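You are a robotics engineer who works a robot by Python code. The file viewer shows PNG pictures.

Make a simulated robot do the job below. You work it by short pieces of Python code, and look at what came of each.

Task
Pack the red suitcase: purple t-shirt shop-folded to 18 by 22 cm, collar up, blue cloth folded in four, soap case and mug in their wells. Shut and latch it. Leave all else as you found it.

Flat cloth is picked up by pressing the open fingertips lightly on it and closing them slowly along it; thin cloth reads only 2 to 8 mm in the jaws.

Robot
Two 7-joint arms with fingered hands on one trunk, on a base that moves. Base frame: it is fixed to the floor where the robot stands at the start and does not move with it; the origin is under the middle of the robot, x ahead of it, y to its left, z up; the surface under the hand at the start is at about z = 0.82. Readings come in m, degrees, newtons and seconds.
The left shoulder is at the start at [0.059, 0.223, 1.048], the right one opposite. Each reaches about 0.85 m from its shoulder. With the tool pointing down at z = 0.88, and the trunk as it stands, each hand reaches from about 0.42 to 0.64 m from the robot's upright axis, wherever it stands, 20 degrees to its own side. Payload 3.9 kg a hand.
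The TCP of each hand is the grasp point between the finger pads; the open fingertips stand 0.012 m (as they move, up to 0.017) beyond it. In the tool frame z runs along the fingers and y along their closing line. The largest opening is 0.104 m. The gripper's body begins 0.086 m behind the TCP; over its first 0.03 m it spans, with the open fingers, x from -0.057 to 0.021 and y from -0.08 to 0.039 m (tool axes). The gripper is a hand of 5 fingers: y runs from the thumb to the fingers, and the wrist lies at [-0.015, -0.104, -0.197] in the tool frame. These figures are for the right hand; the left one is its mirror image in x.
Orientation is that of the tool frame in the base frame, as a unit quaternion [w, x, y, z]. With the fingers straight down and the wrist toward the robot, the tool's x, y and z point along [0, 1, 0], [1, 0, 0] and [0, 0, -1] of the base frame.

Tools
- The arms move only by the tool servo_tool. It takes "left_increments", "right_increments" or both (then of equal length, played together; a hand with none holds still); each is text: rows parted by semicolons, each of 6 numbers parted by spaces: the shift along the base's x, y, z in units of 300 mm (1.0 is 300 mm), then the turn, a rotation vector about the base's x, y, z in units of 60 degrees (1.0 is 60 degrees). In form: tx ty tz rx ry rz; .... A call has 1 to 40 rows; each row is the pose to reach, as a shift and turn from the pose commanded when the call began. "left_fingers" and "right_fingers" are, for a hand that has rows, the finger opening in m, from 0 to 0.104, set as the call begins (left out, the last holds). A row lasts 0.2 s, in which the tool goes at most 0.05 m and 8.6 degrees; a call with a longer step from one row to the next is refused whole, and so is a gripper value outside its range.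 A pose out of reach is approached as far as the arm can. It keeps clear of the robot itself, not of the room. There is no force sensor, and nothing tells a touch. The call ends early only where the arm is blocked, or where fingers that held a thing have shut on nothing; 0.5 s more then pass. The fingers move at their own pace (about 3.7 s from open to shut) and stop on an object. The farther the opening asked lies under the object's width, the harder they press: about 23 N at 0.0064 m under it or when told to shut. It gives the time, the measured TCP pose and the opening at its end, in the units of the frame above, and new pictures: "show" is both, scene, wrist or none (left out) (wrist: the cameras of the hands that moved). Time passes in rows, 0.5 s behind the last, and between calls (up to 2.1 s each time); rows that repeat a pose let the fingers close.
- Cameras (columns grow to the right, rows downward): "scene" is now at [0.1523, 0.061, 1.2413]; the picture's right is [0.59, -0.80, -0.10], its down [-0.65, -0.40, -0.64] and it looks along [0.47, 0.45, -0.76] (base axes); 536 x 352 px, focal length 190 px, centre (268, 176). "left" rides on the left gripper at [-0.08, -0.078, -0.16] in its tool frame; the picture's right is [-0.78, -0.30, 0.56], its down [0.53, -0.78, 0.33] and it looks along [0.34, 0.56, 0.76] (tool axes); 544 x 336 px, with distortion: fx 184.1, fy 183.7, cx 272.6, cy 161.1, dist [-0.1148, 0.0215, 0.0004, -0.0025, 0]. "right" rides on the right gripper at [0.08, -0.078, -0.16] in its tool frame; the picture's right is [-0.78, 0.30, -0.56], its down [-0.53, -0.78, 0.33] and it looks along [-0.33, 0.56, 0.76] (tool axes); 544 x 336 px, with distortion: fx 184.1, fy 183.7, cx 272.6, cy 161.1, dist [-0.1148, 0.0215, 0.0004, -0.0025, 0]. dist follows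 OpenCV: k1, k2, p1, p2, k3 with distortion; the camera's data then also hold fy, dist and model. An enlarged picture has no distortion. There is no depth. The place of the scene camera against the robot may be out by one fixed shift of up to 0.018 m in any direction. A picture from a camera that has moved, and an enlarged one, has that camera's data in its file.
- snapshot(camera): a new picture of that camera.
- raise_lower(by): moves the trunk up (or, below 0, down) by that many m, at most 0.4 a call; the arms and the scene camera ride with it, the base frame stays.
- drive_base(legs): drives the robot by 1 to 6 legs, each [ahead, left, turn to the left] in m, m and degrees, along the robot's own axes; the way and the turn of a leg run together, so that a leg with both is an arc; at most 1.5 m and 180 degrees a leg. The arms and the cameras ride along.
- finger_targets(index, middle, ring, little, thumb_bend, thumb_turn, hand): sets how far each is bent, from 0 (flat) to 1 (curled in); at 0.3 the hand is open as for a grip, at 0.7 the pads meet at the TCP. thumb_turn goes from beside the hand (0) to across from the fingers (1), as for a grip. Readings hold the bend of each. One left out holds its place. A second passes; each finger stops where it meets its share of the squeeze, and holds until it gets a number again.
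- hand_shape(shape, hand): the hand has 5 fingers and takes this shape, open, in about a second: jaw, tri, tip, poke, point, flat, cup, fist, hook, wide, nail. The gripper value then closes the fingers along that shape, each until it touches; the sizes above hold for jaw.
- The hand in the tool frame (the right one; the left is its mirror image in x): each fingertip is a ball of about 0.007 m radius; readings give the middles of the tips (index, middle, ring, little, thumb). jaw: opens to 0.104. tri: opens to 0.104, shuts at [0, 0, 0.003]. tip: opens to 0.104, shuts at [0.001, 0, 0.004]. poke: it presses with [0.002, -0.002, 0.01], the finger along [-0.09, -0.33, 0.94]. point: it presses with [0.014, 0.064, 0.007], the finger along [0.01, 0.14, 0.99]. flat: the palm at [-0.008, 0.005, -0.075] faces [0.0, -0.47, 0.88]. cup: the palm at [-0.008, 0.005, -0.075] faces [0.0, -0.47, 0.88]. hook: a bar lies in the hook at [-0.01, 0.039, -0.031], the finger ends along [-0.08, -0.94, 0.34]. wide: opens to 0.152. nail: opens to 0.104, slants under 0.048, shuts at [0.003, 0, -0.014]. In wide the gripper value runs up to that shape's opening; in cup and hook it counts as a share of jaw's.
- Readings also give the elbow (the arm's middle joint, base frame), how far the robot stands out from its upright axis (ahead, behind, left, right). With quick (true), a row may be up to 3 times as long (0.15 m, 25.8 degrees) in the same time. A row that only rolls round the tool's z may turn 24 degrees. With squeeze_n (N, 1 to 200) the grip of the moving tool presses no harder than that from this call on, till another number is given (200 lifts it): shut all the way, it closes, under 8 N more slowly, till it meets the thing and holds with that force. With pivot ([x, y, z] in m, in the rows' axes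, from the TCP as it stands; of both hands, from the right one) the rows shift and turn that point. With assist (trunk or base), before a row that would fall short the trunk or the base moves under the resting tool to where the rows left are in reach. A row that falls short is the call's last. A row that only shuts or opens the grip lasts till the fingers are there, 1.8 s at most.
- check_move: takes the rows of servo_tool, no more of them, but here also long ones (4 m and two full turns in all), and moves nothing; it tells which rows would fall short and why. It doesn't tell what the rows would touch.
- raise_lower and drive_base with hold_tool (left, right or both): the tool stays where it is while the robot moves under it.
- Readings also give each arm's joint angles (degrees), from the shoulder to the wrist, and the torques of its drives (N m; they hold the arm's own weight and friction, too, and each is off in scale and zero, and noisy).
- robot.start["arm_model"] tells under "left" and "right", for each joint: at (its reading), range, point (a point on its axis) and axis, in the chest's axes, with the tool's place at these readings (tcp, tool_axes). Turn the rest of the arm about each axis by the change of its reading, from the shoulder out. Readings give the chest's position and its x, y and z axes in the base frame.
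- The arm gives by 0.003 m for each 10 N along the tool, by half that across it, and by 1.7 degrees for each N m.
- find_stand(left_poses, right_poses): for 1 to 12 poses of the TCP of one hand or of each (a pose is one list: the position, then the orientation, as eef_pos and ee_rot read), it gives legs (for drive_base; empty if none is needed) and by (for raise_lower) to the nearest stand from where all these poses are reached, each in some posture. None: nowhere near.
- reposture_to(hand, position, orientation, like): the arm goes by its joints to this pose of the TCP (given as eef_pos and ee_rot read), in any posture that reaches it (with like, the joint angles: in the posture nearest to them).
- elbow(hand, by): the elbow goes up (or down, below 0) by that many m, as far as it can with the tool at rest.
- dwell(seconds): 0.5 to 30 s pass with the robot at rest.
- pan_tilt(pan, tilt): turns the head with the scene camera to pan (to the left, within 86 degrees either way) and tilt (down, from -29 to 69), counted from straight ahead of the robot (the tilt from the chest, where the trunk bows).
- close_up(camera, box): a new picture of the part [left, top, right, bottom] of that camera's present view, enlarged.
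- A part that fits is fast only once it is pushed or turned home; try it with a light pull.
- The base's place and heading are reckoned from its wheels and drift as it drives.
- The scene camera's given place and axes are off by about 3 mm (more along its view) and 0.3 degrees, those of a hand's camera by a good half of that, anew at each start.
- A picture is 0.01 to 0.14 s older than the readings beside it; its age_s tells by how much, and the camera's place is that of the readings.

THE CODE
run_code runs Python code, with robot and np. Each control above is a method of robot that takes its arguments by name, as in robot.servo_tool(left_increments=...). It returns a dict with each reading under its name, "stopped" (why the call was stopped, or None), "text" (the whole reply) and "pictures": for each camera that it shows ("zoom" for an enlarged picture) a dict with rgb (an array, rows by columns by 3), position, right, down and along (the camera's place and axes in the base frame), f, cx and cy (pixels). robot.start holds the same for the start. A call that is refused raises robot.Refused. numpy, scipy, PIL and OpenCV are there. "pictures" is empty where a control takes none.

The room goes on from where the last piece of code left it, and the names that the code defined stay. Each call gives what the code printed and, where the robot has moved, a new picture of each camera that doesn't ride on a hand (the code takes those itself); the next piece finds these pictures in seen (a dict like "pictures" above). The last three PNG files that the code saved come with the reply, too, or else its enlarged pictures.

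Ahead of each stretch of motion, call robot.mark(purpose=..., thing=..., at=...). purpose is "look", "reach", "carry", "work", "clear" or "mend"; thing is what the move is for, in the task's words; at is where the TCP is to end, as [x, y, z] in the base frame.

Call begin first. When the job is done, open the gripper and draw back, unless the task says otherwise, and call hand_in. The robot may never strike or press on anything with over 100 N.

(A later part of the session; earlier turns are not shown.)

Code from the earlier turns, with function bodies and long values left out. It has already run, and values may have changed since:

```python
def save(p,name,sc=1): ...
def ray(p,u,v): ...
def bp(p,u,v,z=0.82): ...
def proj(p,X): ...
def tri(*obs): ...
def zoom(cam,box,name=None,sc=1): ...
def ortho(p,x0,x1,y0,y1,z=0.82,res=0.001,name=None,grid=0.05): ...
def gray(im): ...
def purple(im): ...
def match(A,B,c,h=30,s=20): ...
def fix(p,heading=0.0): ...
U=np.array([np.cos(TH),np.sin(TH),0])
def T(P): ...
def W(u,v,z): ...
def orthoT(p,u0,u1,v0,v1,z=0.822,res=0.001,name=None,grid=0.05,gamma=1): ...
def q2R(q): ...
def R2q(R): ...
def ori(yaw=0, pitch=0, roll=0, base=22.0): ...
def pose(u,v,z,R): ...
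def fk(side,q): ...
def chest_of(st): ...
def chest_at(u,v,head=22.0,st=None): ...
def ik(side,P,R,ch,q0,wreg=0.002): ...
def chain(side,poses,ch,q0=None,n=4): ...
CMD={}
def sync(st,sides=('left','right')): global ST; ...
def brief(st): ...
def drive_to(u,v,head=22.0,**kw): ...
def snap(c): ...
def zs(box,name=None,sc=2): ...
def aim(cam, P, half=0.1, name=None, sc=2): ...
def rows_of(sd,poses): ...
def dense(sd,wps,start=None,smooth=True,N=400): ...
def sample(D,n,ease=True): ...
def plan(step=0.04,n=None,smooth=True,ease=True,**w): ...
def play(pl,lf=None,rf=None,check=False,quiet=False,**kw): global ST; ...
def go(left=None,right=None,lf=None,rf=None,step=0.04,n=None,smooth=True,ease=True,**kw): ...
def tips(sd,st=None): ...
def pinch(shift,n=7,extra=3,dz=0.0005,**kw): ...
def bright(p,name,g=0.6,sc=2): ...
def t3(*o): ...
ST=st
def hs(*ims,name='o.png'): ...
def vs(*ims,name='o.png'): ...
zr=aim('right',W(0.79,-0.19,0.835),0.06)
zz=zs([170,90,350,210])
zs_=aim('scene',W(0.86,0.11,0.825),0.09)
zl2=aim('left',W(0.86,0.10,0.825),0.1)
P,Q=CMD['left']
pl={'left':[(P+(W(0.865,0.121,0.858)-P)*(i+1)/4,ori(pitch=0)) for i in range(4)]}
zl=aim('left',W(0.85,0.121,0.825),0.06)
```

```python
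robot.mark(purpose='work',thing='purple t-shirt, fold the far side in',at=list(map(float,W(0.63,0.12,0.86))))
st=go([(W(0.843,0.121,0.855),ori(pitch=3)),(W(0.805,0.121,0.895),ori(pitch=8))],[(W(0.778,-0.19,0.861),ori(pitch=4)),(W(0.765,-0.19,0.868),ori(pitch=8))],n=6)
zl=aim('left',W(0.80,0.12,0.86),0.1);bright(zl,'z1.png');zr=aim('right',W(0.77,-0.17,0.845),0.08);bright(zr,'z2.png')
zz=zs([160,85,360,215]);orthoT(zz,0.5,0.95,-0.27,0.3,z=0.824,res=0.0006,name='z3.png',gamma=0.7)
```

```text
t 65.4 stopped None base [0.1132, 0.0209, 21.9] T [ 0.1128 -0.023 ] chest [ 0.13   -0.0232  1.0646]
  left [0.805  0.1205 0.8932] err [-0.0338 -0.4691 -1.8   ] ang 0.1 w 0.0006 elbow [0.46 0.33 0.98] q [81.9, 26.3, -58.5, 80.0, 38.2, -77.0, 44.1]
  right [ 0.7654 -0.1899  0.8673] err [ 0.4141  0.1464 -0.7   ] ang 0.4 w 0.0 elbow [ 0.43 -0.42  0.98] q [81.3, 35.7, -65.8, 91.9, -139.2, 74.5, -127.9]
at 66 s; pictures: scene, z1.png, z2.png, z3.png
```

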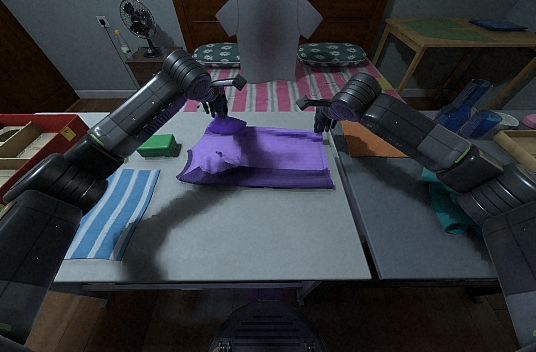

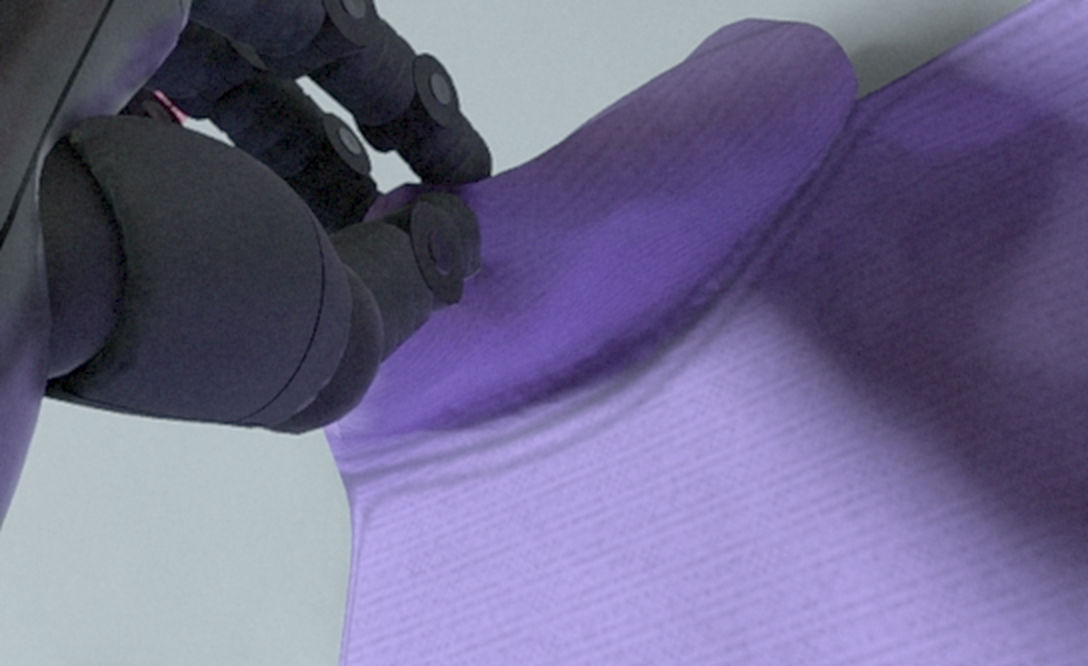

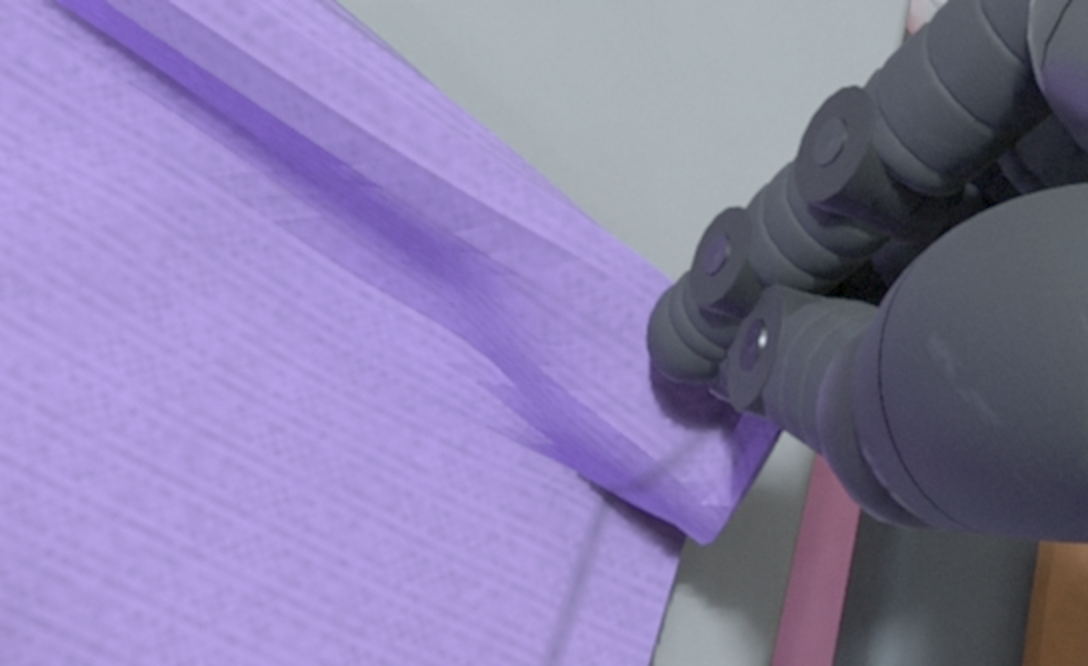

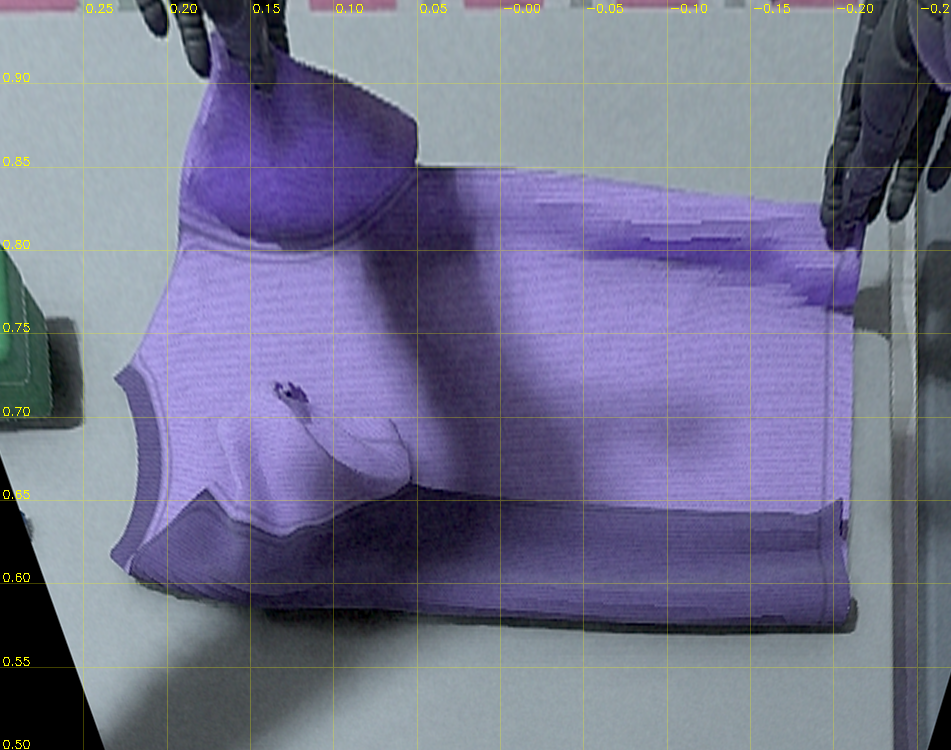

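```python
lw=[(W(0.765,0.119,0.928),ori(pitch=14)),(W(0.72,0.118,0.915),ori(pitch=22)),(W(0.688,0.118,0.875),ori(pitch=28))]
rw=[(W(0.752,-0.194,0.893),ori(yaw=3,pitch=16)),(W(0.725,-0.196,0.882),ori(yaw=6,pitch=24)),(W(0.71,-0.197,0.858),ori(yaw=8,pitch=28))]
t=go(lw,rw,step=0.024,check=True)
chain('left',lw,chest_of(ST));chain('right',rw,chest_of(ST))
```

```text
every row is in reach
left [0.765 0.119 0.928] q [ 81.  32. -57.  96.  35. -82.  51.] err 0.000 0.0 elbow [0.44 0.36 0.98]
left [0.72  0.118 0.915] q [ 74.  38. -58. 112.  24. -82.  59.] err 0.000 0.0 elbow [0.42 0.38 0.95]
left [0.688 0.118 0.875] q [ 65.  42. -61. 121.  10. -80.  67.] err 0.000 0.0 elbow [0.39 0.4  0.92]
right [ 0.752 -0.194  0.893] q [  80.   41.  -65.  101. -144.   72. -126.] err 0.000 0.0 elbow [ 0.42 -0.45  0.98]
right [ 0.725 -0.196  0.882] q [  73.   47.  -65.  112. -155.   66. -120.] err 0.000 0.0 elbow [ 0.38 -0.48  0.96]
right [ 0.71  -0.197  0.858] q [  70.   51.  -68.  115. -162.   60. -115.] err 0.001 0.7 elbow [ 0.36 -0.49  0.96]
at 66 s; pictures: scene
```

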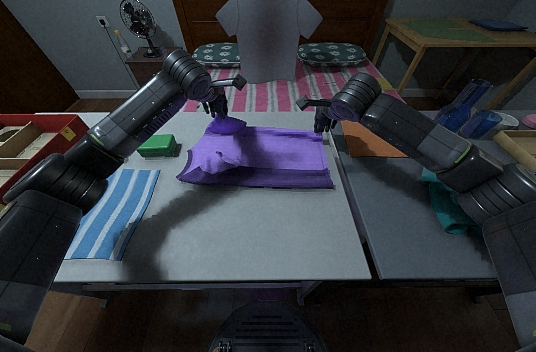

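```python
st=go(lw,rw,step=0.024)
zl=aim('left',W(0.71,0.11,0.85),0.12);bright(zl,'z1.png');zr=aim('right',W(0.72,-0.16,0.84),0.09);bright(zr,'z2.png')
zz=zs([160,85,360,215]);orthoT(zz,0.5,0.95,-0.27,0.3,z=0.826,res=0.0006,name='z3.png',gamma=0.7)
```

```text
t 67.7 stopped None base [0.1132, 0.0209, 21.9] T [ 0.1128 -0.023 ] chest [ 0.1289 -0.0232  1.0646]
  left [0.6876 0.117  0.8734] err [-0.3875 -0.9619 -1.6   ] ang 0.4 w 0.0 elbow [0.39 0.4  0.92] q [65.5, 41.3, -62.0, 120.9, 10.4, -80.3, 67.4]
  right [ 0.7097 -0.1962  0.8576] err [-0.3355  0.766  -0.4   ] ang 0.4 w 0.0 elbow [ 0.36 -0.49  0.95] q [67.6, 50.5, -65.8, 115.9, -163.4, 59.7, -115.8]
at 68 s; pictures: scene, z1.png, z2.png, z3.png
```

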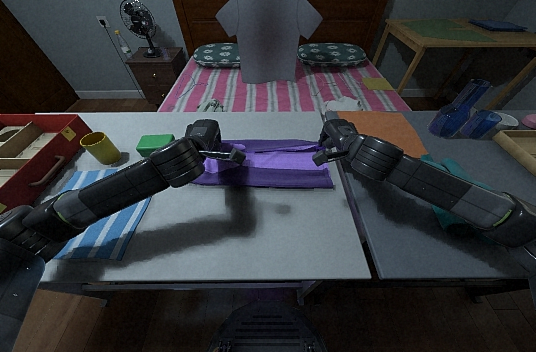

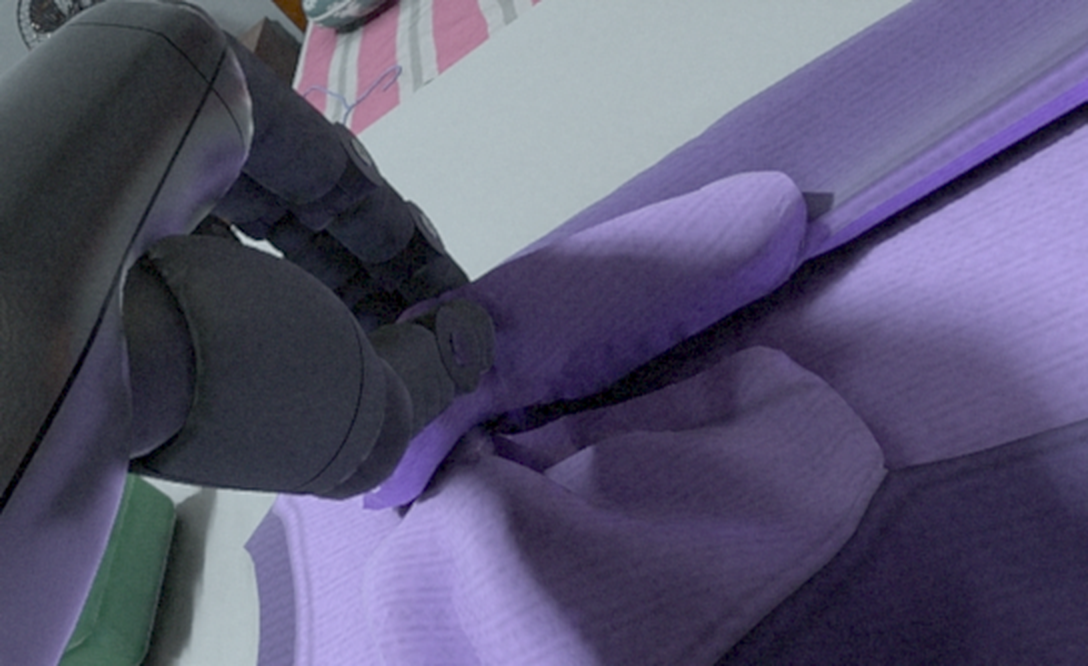

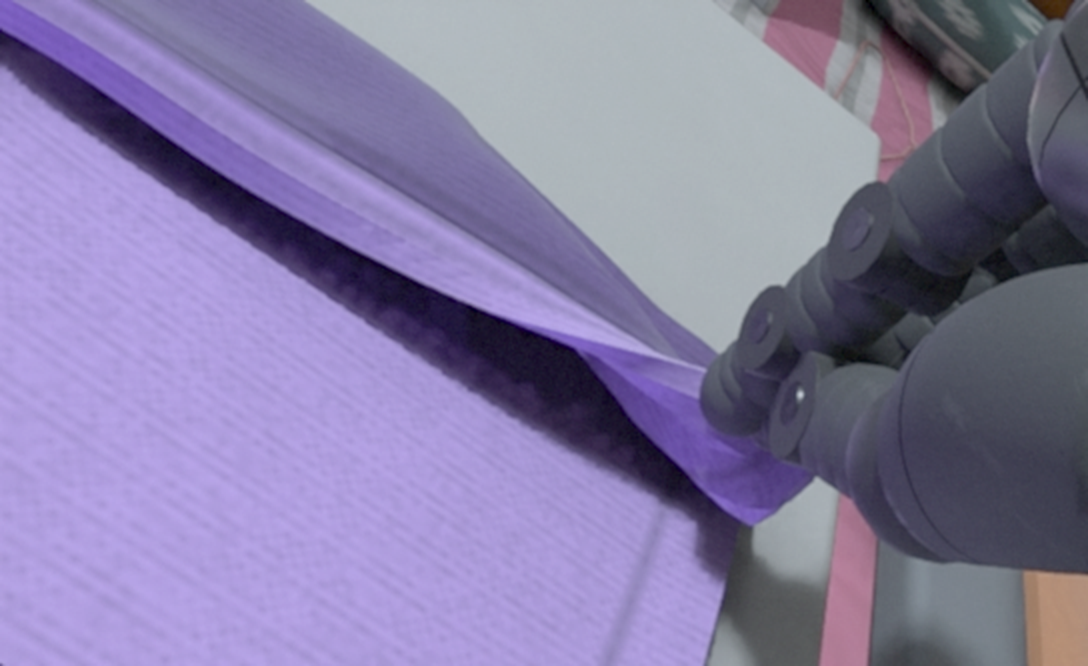

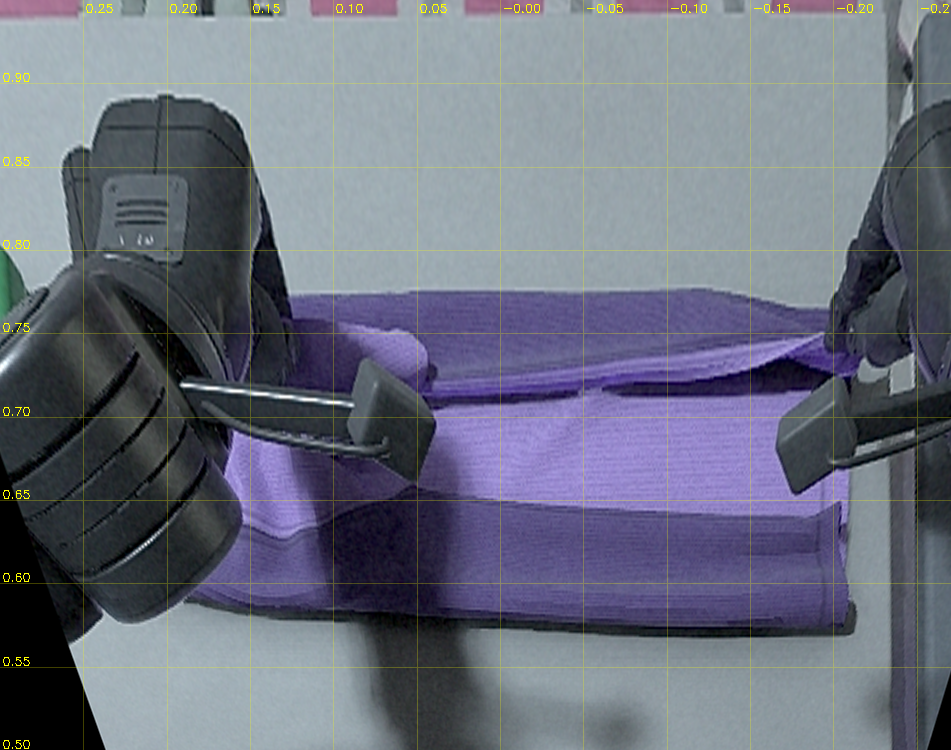

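```python
lw=[(W(0.668,0.118,0.872),ori(pitch=29)),(W(0.655,0.118,0.862),ori(pitch=30))]
rw=[(W(0.694,-0.197,0.854),ori(yaw=8,pitch=24)),(W(0.682,-0.197,0.843),ori(yaw=8,pitch=21))]
t=go(lw,rw,n=4,check=True)
if 'every row' in t:
    st=go(lw,rw,n=4)
    zl=aim('left',W(0.69,0.11,0.85),0.12);bright(zl,'z1.png');zr=aim('right',W(0.70,-0.16,0.84),0.09);bright(zr,'z2.png')
    zz=zs([160,85,360,215]);orthoT(zz,0.5,0.95,-0.27,0.3,z=0.826,res=0.0006,name='z3.png',gamma=0.7)
```

```text
every row is in reach
t 68.8 stopped None base [0.1132, 0.0209, 21.9] T [ 0.1128 -0.023 ] chest [ 0.1286 -0.0232  1.0645]
  left [0.6546 0.1174 0.8607] err [-0.44   -0.5502 -1.3   ] ang 0.4 w 0.0 elbow [0.37 0.41 0.91] q [60.8, 43.5, -63.1, 127.6, 4.1, -82.5, 70.5]
  right [ 0.6818 -0.1968  0.8421] err [-0.1921  0.1569 -0.9   ] ang 0.4 w 0.0 elbow [ 0.36 -0.49  0.96] q [68.8, 51.6, -66.6, 118.5, -155.6, 64.5, -117.8]
at 69 s; pictures: scene, z1.png, z2.png, z3.png
```

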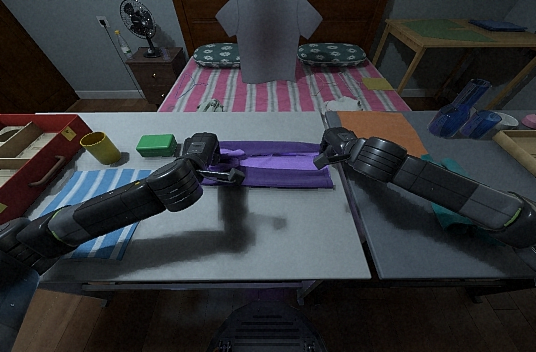

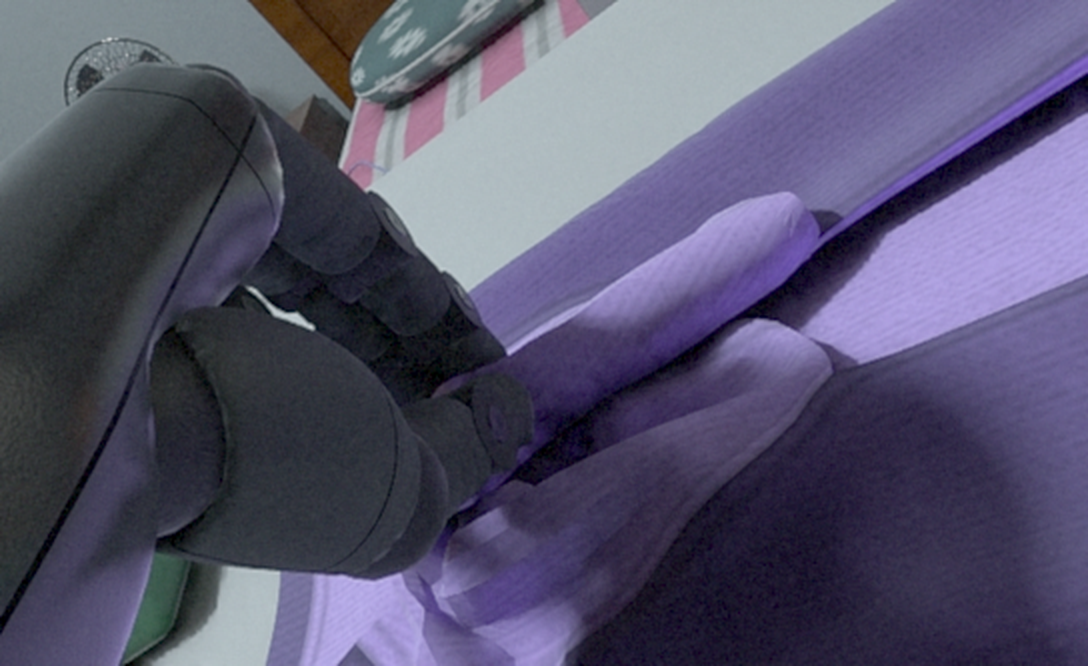

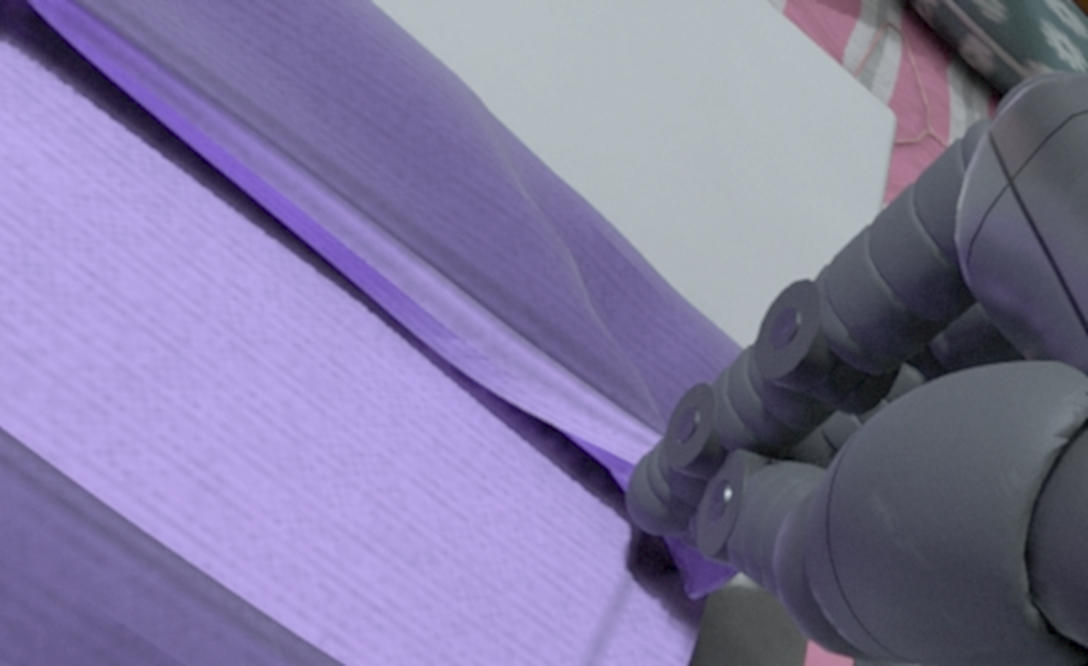

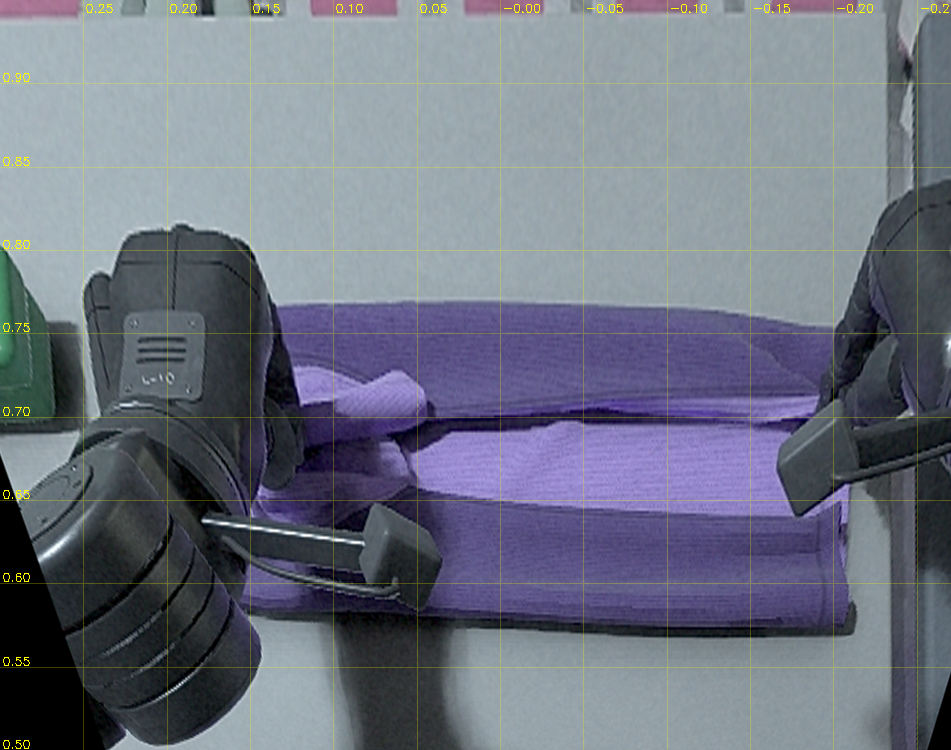

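```python
robot.mark(purpose='clear',thing='purple t-shirt, far side',at=list(map(float,W(0.60,0.10,0.93))))
lw=[(W(0.643,0.118,0.858),ori(pitch=12)),(W(0.615,0.118,0.855),ori(pitch=-6)),(W(0.59,0.118,0.872),ori(pitch=-8)),(W(0.585,0.13,0.94),ori(yaw=-15,pitch=-4))]
rw=[(W(0.672,-0.197,0.845),ori(yaw=8,pitch=8)),(W(0.650,-0.197,0.848),ori(yaw=8,pitch=-5)),(W(0.63,-0.2,0.868),ori(yaw=12,pitch=-5)),(W(0.61,-0.22,0.92),ori(yaw=30,pitch=0))]
a=plan(n=5,left=lw[:1],right=rw[:1],ease=False)
pl={sd:a[sd]+sample(dense(sd,w[1:],start=w[0]),10) for sd,w in (('left',lw),('right',rw))}
t=play(pl,check=True)
if 'every row' in t:
    st=play(pl,lf=0.026,rf=0.026)
    zz=zs([160,85,360,215]);bright(zz,'z2.png',0.7);orthoT(zz,0.5,0.95,-0.27,0.3,z=0.826,res=0.0006,name='z3.png',gamma=0.7)
    zl=aim('left',W(0.68,0.11,0.84),0.15);bright(zl,'z1.png')
```

```text
every row is in reach
t 73.1 stopped None base [0.1132, 0.0209, 21.9] T [ 0.1128 -0.023 ] chest [ 0.1286 -0.0232  1.0651]
  left [0.585  0.1289 0.9398] err [-0.0367 -1.1487 -0.2   ] ang 0.3 w 0.0272 elbow [0.41 0.41 1.  ] q [81.4, 43.8, -51.0, 121.2, 64.4, -99.2, 49.0]
  right [ 0.6106 -0.2198  0.9189] err [ 0.6064  0.1545 -1.1   ] ang 0.3 w 0.0266 elbow [ 0.35 -0.51  1.01] q [82.0, 56.8, -57.7, 116.4, -106.7, 76.6, -153.9]
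at 73 s; pictures: scene, z2.png, z3.png, z1.png
```

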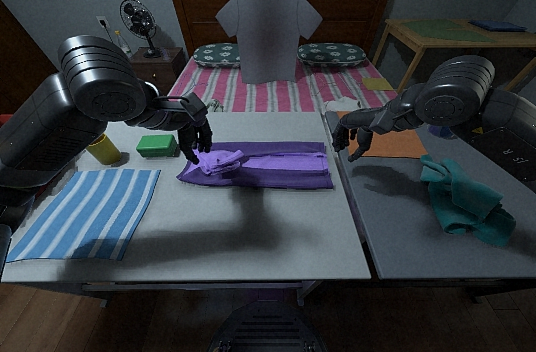

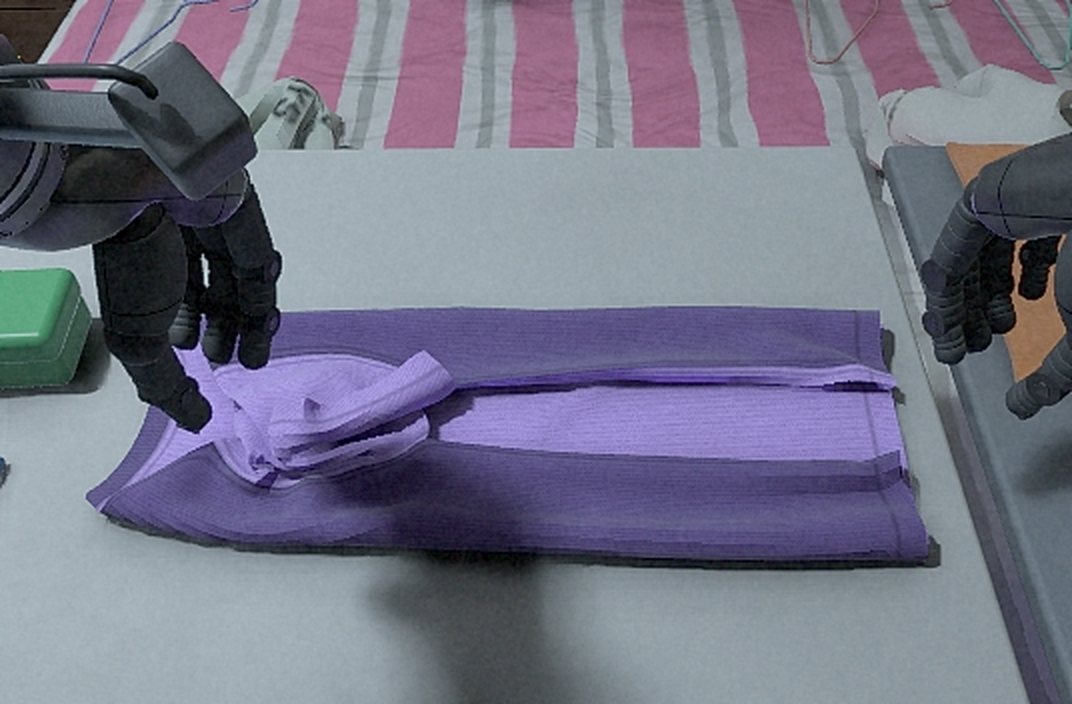

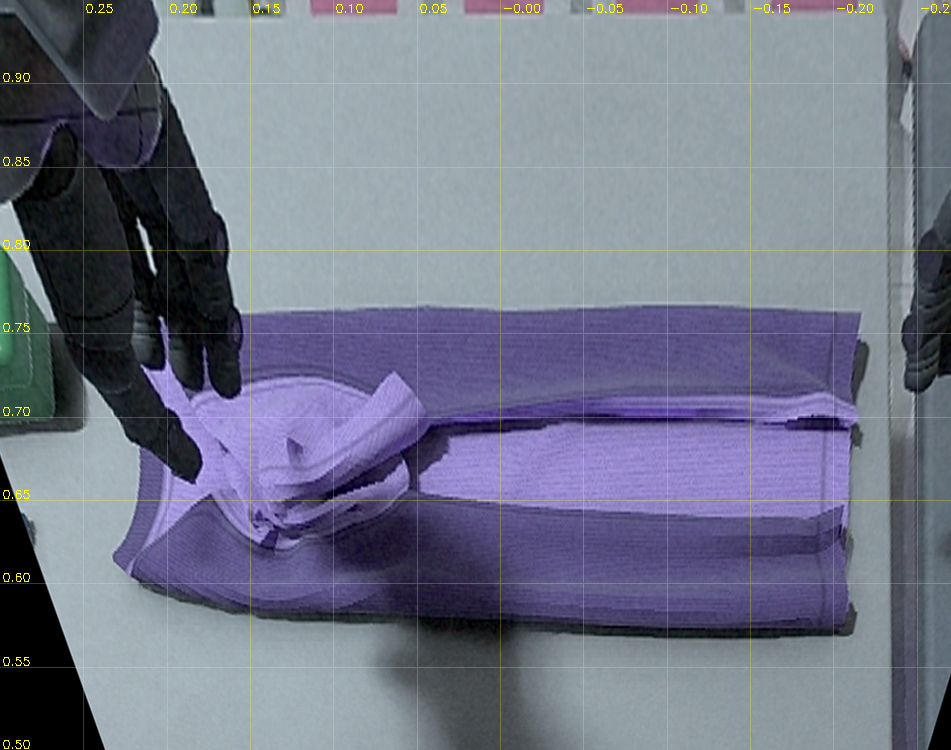

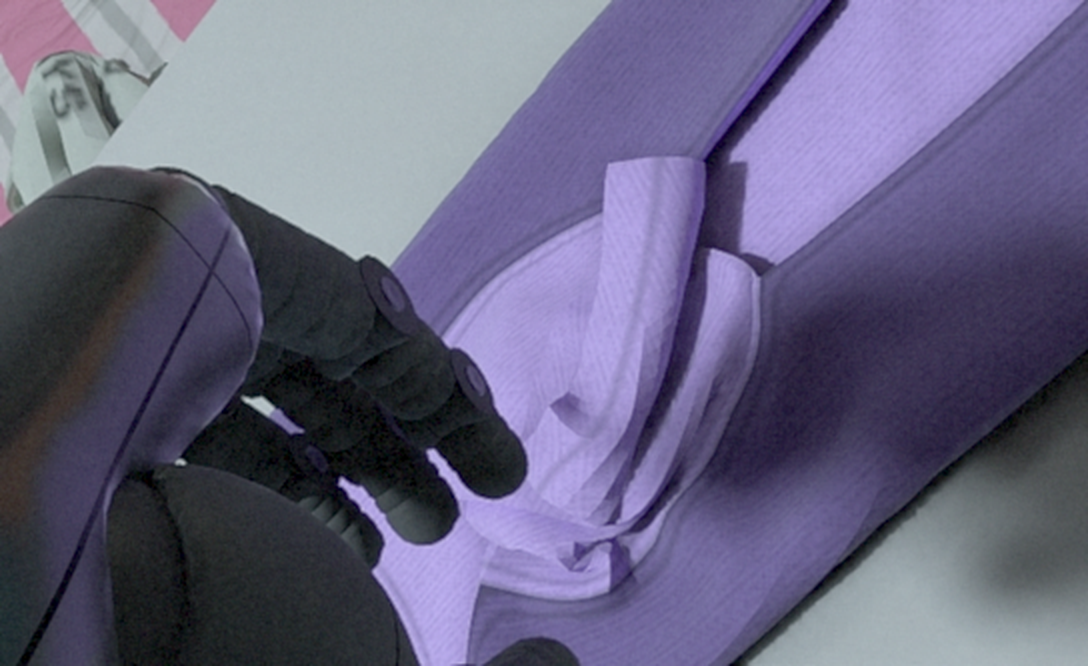

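```python
t3((zl,607,163),(zz,423,350));t3((zl,700,157),(zz,456,375));t3((zl,580,550),(zz,262,462));t3((zl,570,396),(zz,310,399));t3((zl,707,248),(zz,425,415));t3((zl,762,277),(zz,440,440));t3((zl,484,555),(zz,210,445))
zr=aim('right',W(0.66,-0.17,0.825),0.15);bright(zr,'z1.png')
sh=aim('scene',W(0.66,-0.19,0.825),0.11);bright(sh,'z2.png')
```

```text
[0.6948 0.0587 0.8538] [0.0022 0.0022]
[0.6755 0.0401 0.8517] [0.0037 0.0037]
[0.6202 0.1367 0.8466] [0.0022 0.0022]
[0.637  0.1074 0.8759] [0.0012 0.0012]
[0.6633 0.0572 0.8345] [0.0024 0.0024]
[0.6507 0.0509 0.8258] [0.0048 0.0048]
[0.6468 0.1692 0.831 ] [0.0025 0.0025]
at 73 s; pictures: z1.png, z2.png
```

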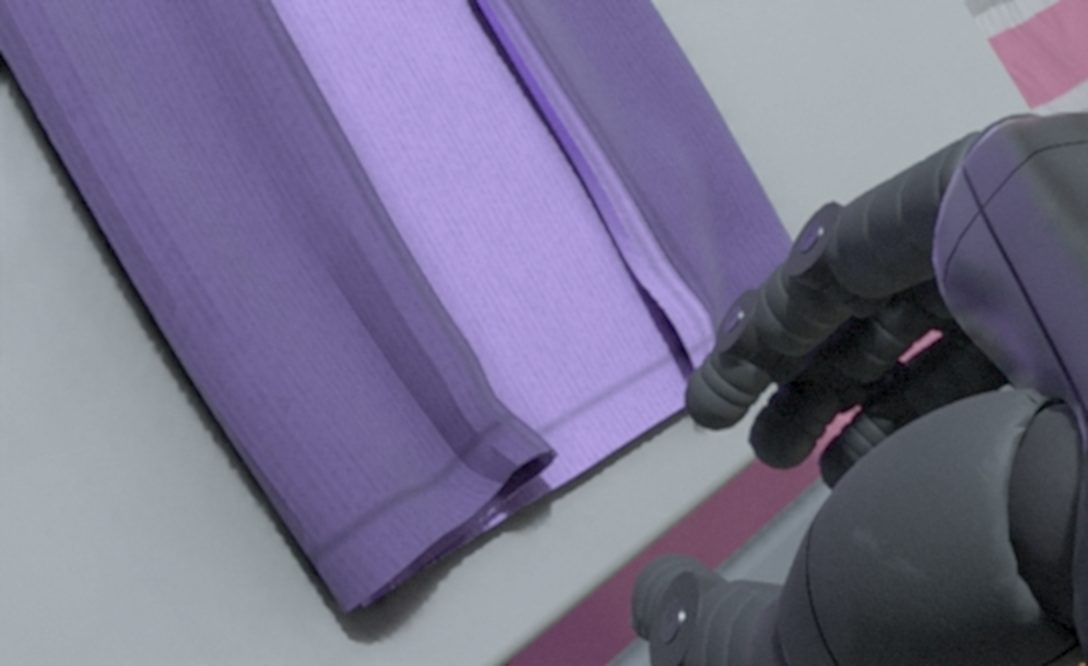

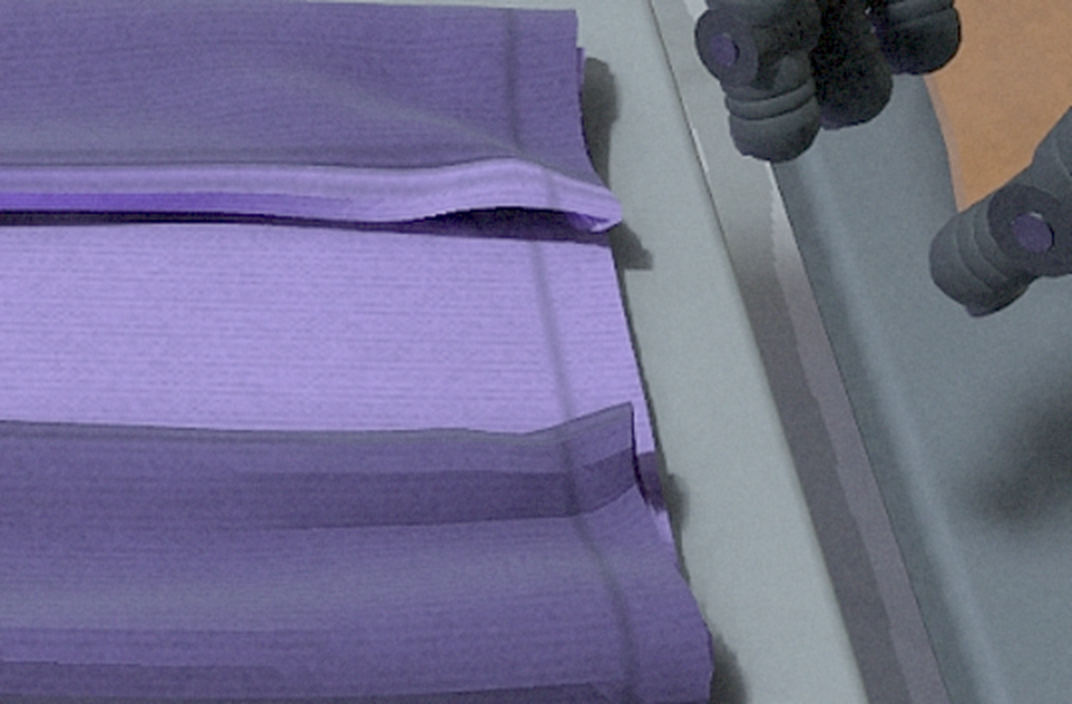

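```python
robot.mark(purpose='work',thing='purple t-shirt, press the sleeves flat',at=list(map(float,W(0.63,0.14,0.80))))
st=robot.hand_shape(shape='flat',hand='left');ST=st;print(st['left_fingertips'],st['left_bend'])
ft=np.array(st['left_fingertips'])
for pt in (18,22,26,28):
    Q=ori(yaw=-50,pitch=pt)
    pp=np.vstack([ft,[[0.008,0.005,-0.075],[-0.08,-0.078,-0.16],[0.015,-0.104,-0.197]]])
    print(pt);print(T(Q.apply(pp)).round(3))
```

```text
[[-0.0107, 0.0922, -0.0204], [0.0102, 0.102, -0.0157], [0.0334, 0.0958, -0.0211], [0.0541, 0.0712, -0.033], [-0.0447, 0.054, -0.0458]] [0.04, 0.03, 0.01, 0.07, 0.34, 0.16]
18
[[ 0.044 -0.069  0.048]
 [ 0.067 -0.064  0.046]
 [ 0.08  -0.043  0.05 ]
 [ 0.078 -0.009  0.053]
 [-0.01  -0.057  0.06 ]
 [-0.006  0.019  0.073]
 [-0.141  0.043  0.128]
 [-0.091  0.132  0.155]]
22
[[ 0.042 -0.067  0.053]
 [ 0.065 -0.061  0.053]
 [ 0.078 -0.041  0.055]
 [ 0.076 -0.006  0.057]
 [-0.013 -0.054  0.063]
 [-0.009  0.023  0.071]
 [-0.146  0.05   0.119]
 [-0.098  0.14   0.144]]
26
[[ 0.039 -0.064  0.059]
 [ 0.062 -0.058  0.059]
 [ 0.075 -0.037  0.061]
 [ 0.073 -0.003  0.061]
 [-0.016 -0.051  0.065]
 [-0.012  0.027  0.07 ]
 [-0.151  0.056  0.11 ]
 [-0.104  0.147  0.131]]
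28
[[ 0.038 -0.062  0.061]
 [ 0.061 -0.057  0.062]
 [ 0.074 -0.036  0.064]
 [ 0.072 -0.002  0.063]
 [-0.017 -0.049  0.066]
 [-0.014  0.029  0.069]
 [-0.154  0.059  0.105]
 [-0.107  0.151  0.125]]
at 74 s; pictures: scene
```

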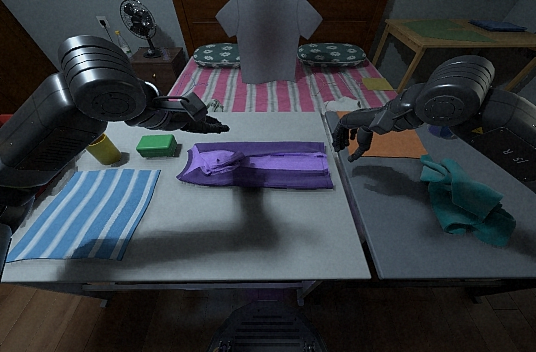

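```python
Q=ori(yaw=-50,pitch=25)
lw=[(W(0.625,0.118,0.87),ori(yaw=-45,pitch=21)),(W(0.63,0.115,0.825),Q),(W(0.63,0.115,0.783),Q)]
chain('left',lw,chest_of(ST))
t=go(lw,None,step=0.03,check=True)
```

```text
left [0.625 0.118 0.87 ] q [ 58.  58. -48. 119.  67. -47.   9.] err 0.000 0.0 elbow [0.32 0.47 0.95]
left [0.63  0.115 0.825] q [ 52.  58. -50. 114.  74. -35.  -6.] err 0.000 0.0 elbow [0.31 0.47 0.93]
left [0.63  0.115 0.783] q [ 48.  56. -52. 111.  73. -30. -10.] err 0.000 0.0 elbow [0.3  0.46 0.92]
every row is in reach
at 74 s; pictures: scene
```

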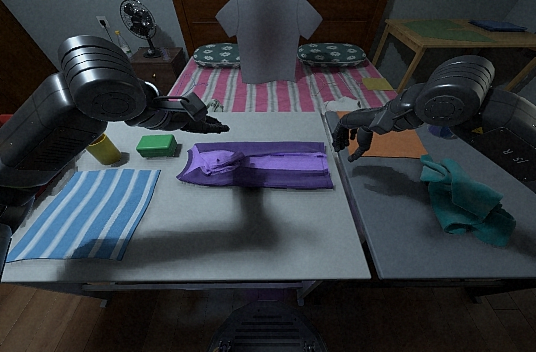

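```python
pl=plan(step=0.035,left=lw[:2])
pl['left']+=sample(dense('left',lw[2:],start=lw[1]),5)+[lw[2]]
st=play(pl);print(tips('left'),st['left_joint torques'])
zz=zs([140,85,360,230]);bright(zz,'z2.png',0.7)
bright(snap('left'),'l.png')
```

```text
t 77.1 stopped None base [0.1132, 0.0209, 21.9] T [ 0.1128 -0.023 ] chest [ 0.1283 -0.0229  1.0652]
  left [0.629  0.1145 0.7819] err [-1.002  -0.4885 -1.1   ] ang 0.3 w 0.096 elbow [0.3  0.46 0.91] q [47.0, 55.9, -51.1, 111.0, 71.9, -30.9, -10.2]
  right [ 0.6105 -0.2195  0.9189] err [ 0.5334  0.5076 -1.1   ] ang 0.3 w 0.0266 elbow [ 0.35 -0.51  1.01] q [82.0, 56.8, -57.7, 116.4, -106.7, 76.6, -154.0]
[[0.6686 0.0481 0.8449]
 [0.6925 0.0532 0.8441]
 [0.7048 0.0745 0.8453]
 [0.7041 0.1095 0.8469]
 [0.6187 0.0649 0.8487]] [12.83, 7.47, 5.91, 1.78, 0.2, 1.21, -0.13]
at 77 s; pictures: scene, z2.png, l.png
```

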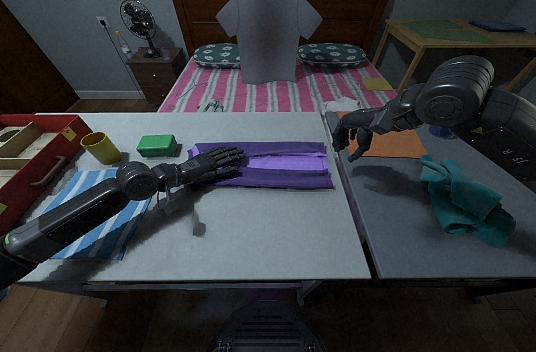

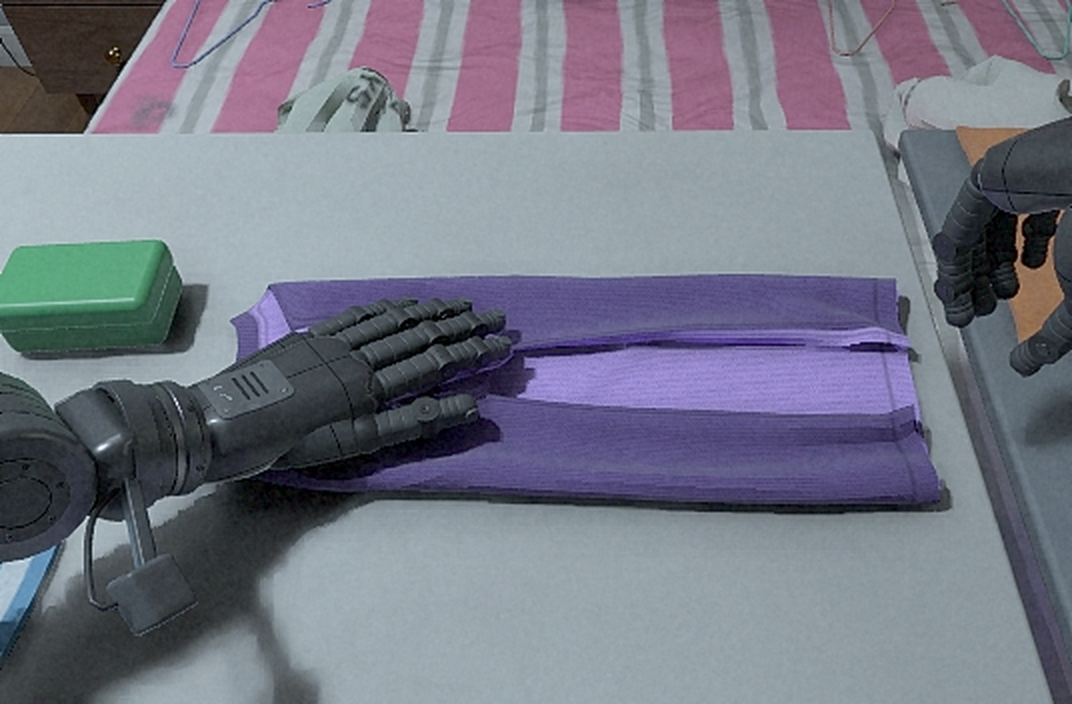

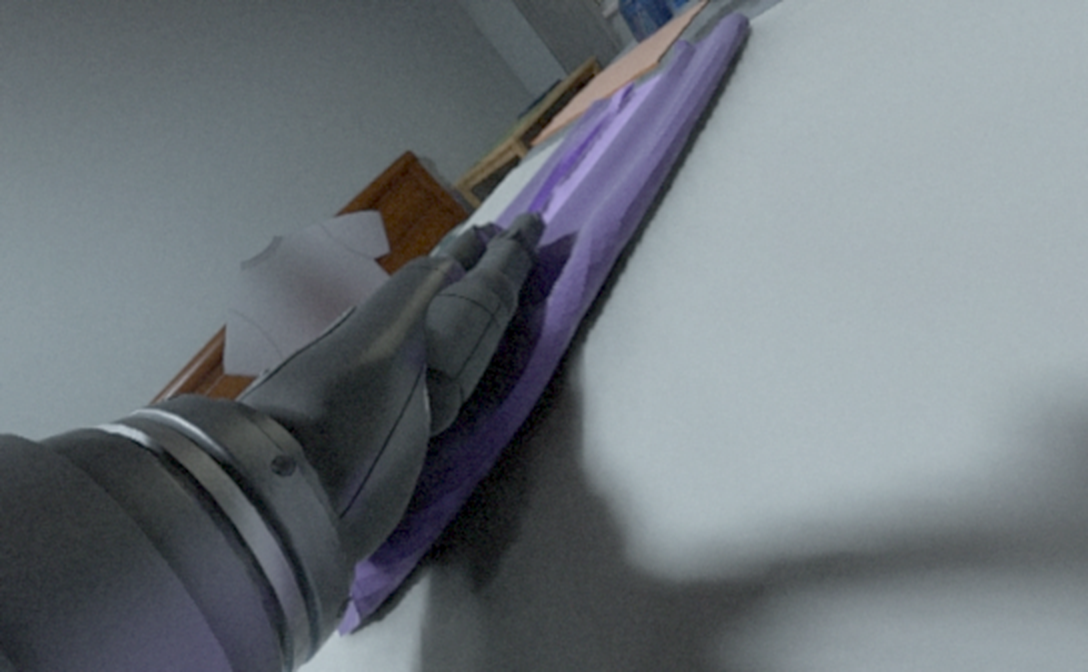

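```python
st=go([(W(0.63,0.115,0.7725),ori(yaw=-50,pitch=27))],n=4);print(tips('left'),st['left_joint torques'])
robot.mark(purpose='reach',thing='purple t-shirt, hem corners',at=list(map(float,W(0.72,-0.185,0.835))))
st=go([(W(0.63,0.112,0.83),ori(yaw=-50,pitch=25)),(W(0.655,0.04,0.90),ori(yaw=-58,pitch=12)),(W(0.69,-0.04,0.93),ori(yaw=-66,pitch=3))],step=0.035)
zz=zs([160,85,360,215]);bright(zz,'z2.png',0.7);orthoT(zz,0.5,0.95,-0.27,0.3,z=0.826,res=0.0006,name='z3.png',gamma=0.7)
bright(snap('left'),'l.png')
```

```text
t 78.2 stopped None base [0.1132, 0.0209, 21.9] T [ 0.1128 -0.023 ] chest [ 0.1282 -0.0229  1.0652]
  left [0.629  0.1141 0.7716] err [-0.9664 -0.9343 -0.9   ] ang 0.3 w 0.096 elbow [0.29 0.46 0.91] q [45.1, 55.9, -51.4, 110.0, 73.2, -27.2, -13.2]
  right [ 0.6105 -0.2195  0.919 ] err [ 0.5334  0.5076 -1.    ] ang 0.3 w 0.0266 elbow [ 0.35 -0.51  1.01] q [82.0, 56.8, -57.7, 116.4, -106.7, 76.6, -154.0]
[[0.6673 0.0493 0.837 ]
 [0.6913 0.0544 0.8365]
 [0.7036 0.0757 0.8374]
 [0.7029 0.1107 0.8381]
 [0.6175 0.0663 0.8395]] [12.94, 8.86, 5.58, 1.7, 0.38, 1.13, -0.17]
t 80.4 stopped None base [0.1132, 0.0208, 21.9] T [ 0.1127 -0.0231] chest [ 0.129  -0.0237  1.0651]
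  left [ 0.6891 -0.0411  0.9292] err [-0.9302 -1.1246 -0.8   ] ang 0.3 w 0.096 elbow [0.48 0.29 1.  ] q [86.6, 18.5, -58.4, 80.5, 79.5, -74.9, -10.4]
  right [ 0.61   -0.2194  0.9192] err [ 0.0323  0.6022 -0.8   ] ang 0.3 w 0.0266 elbow [ 0.35 -0.51  1.01] q [82.0, 56.8, -57.7, 116.7, -106.8, 76.7, -153.7]
at 80 s; pictures: scene, z2.png, z3.png, l.png
```

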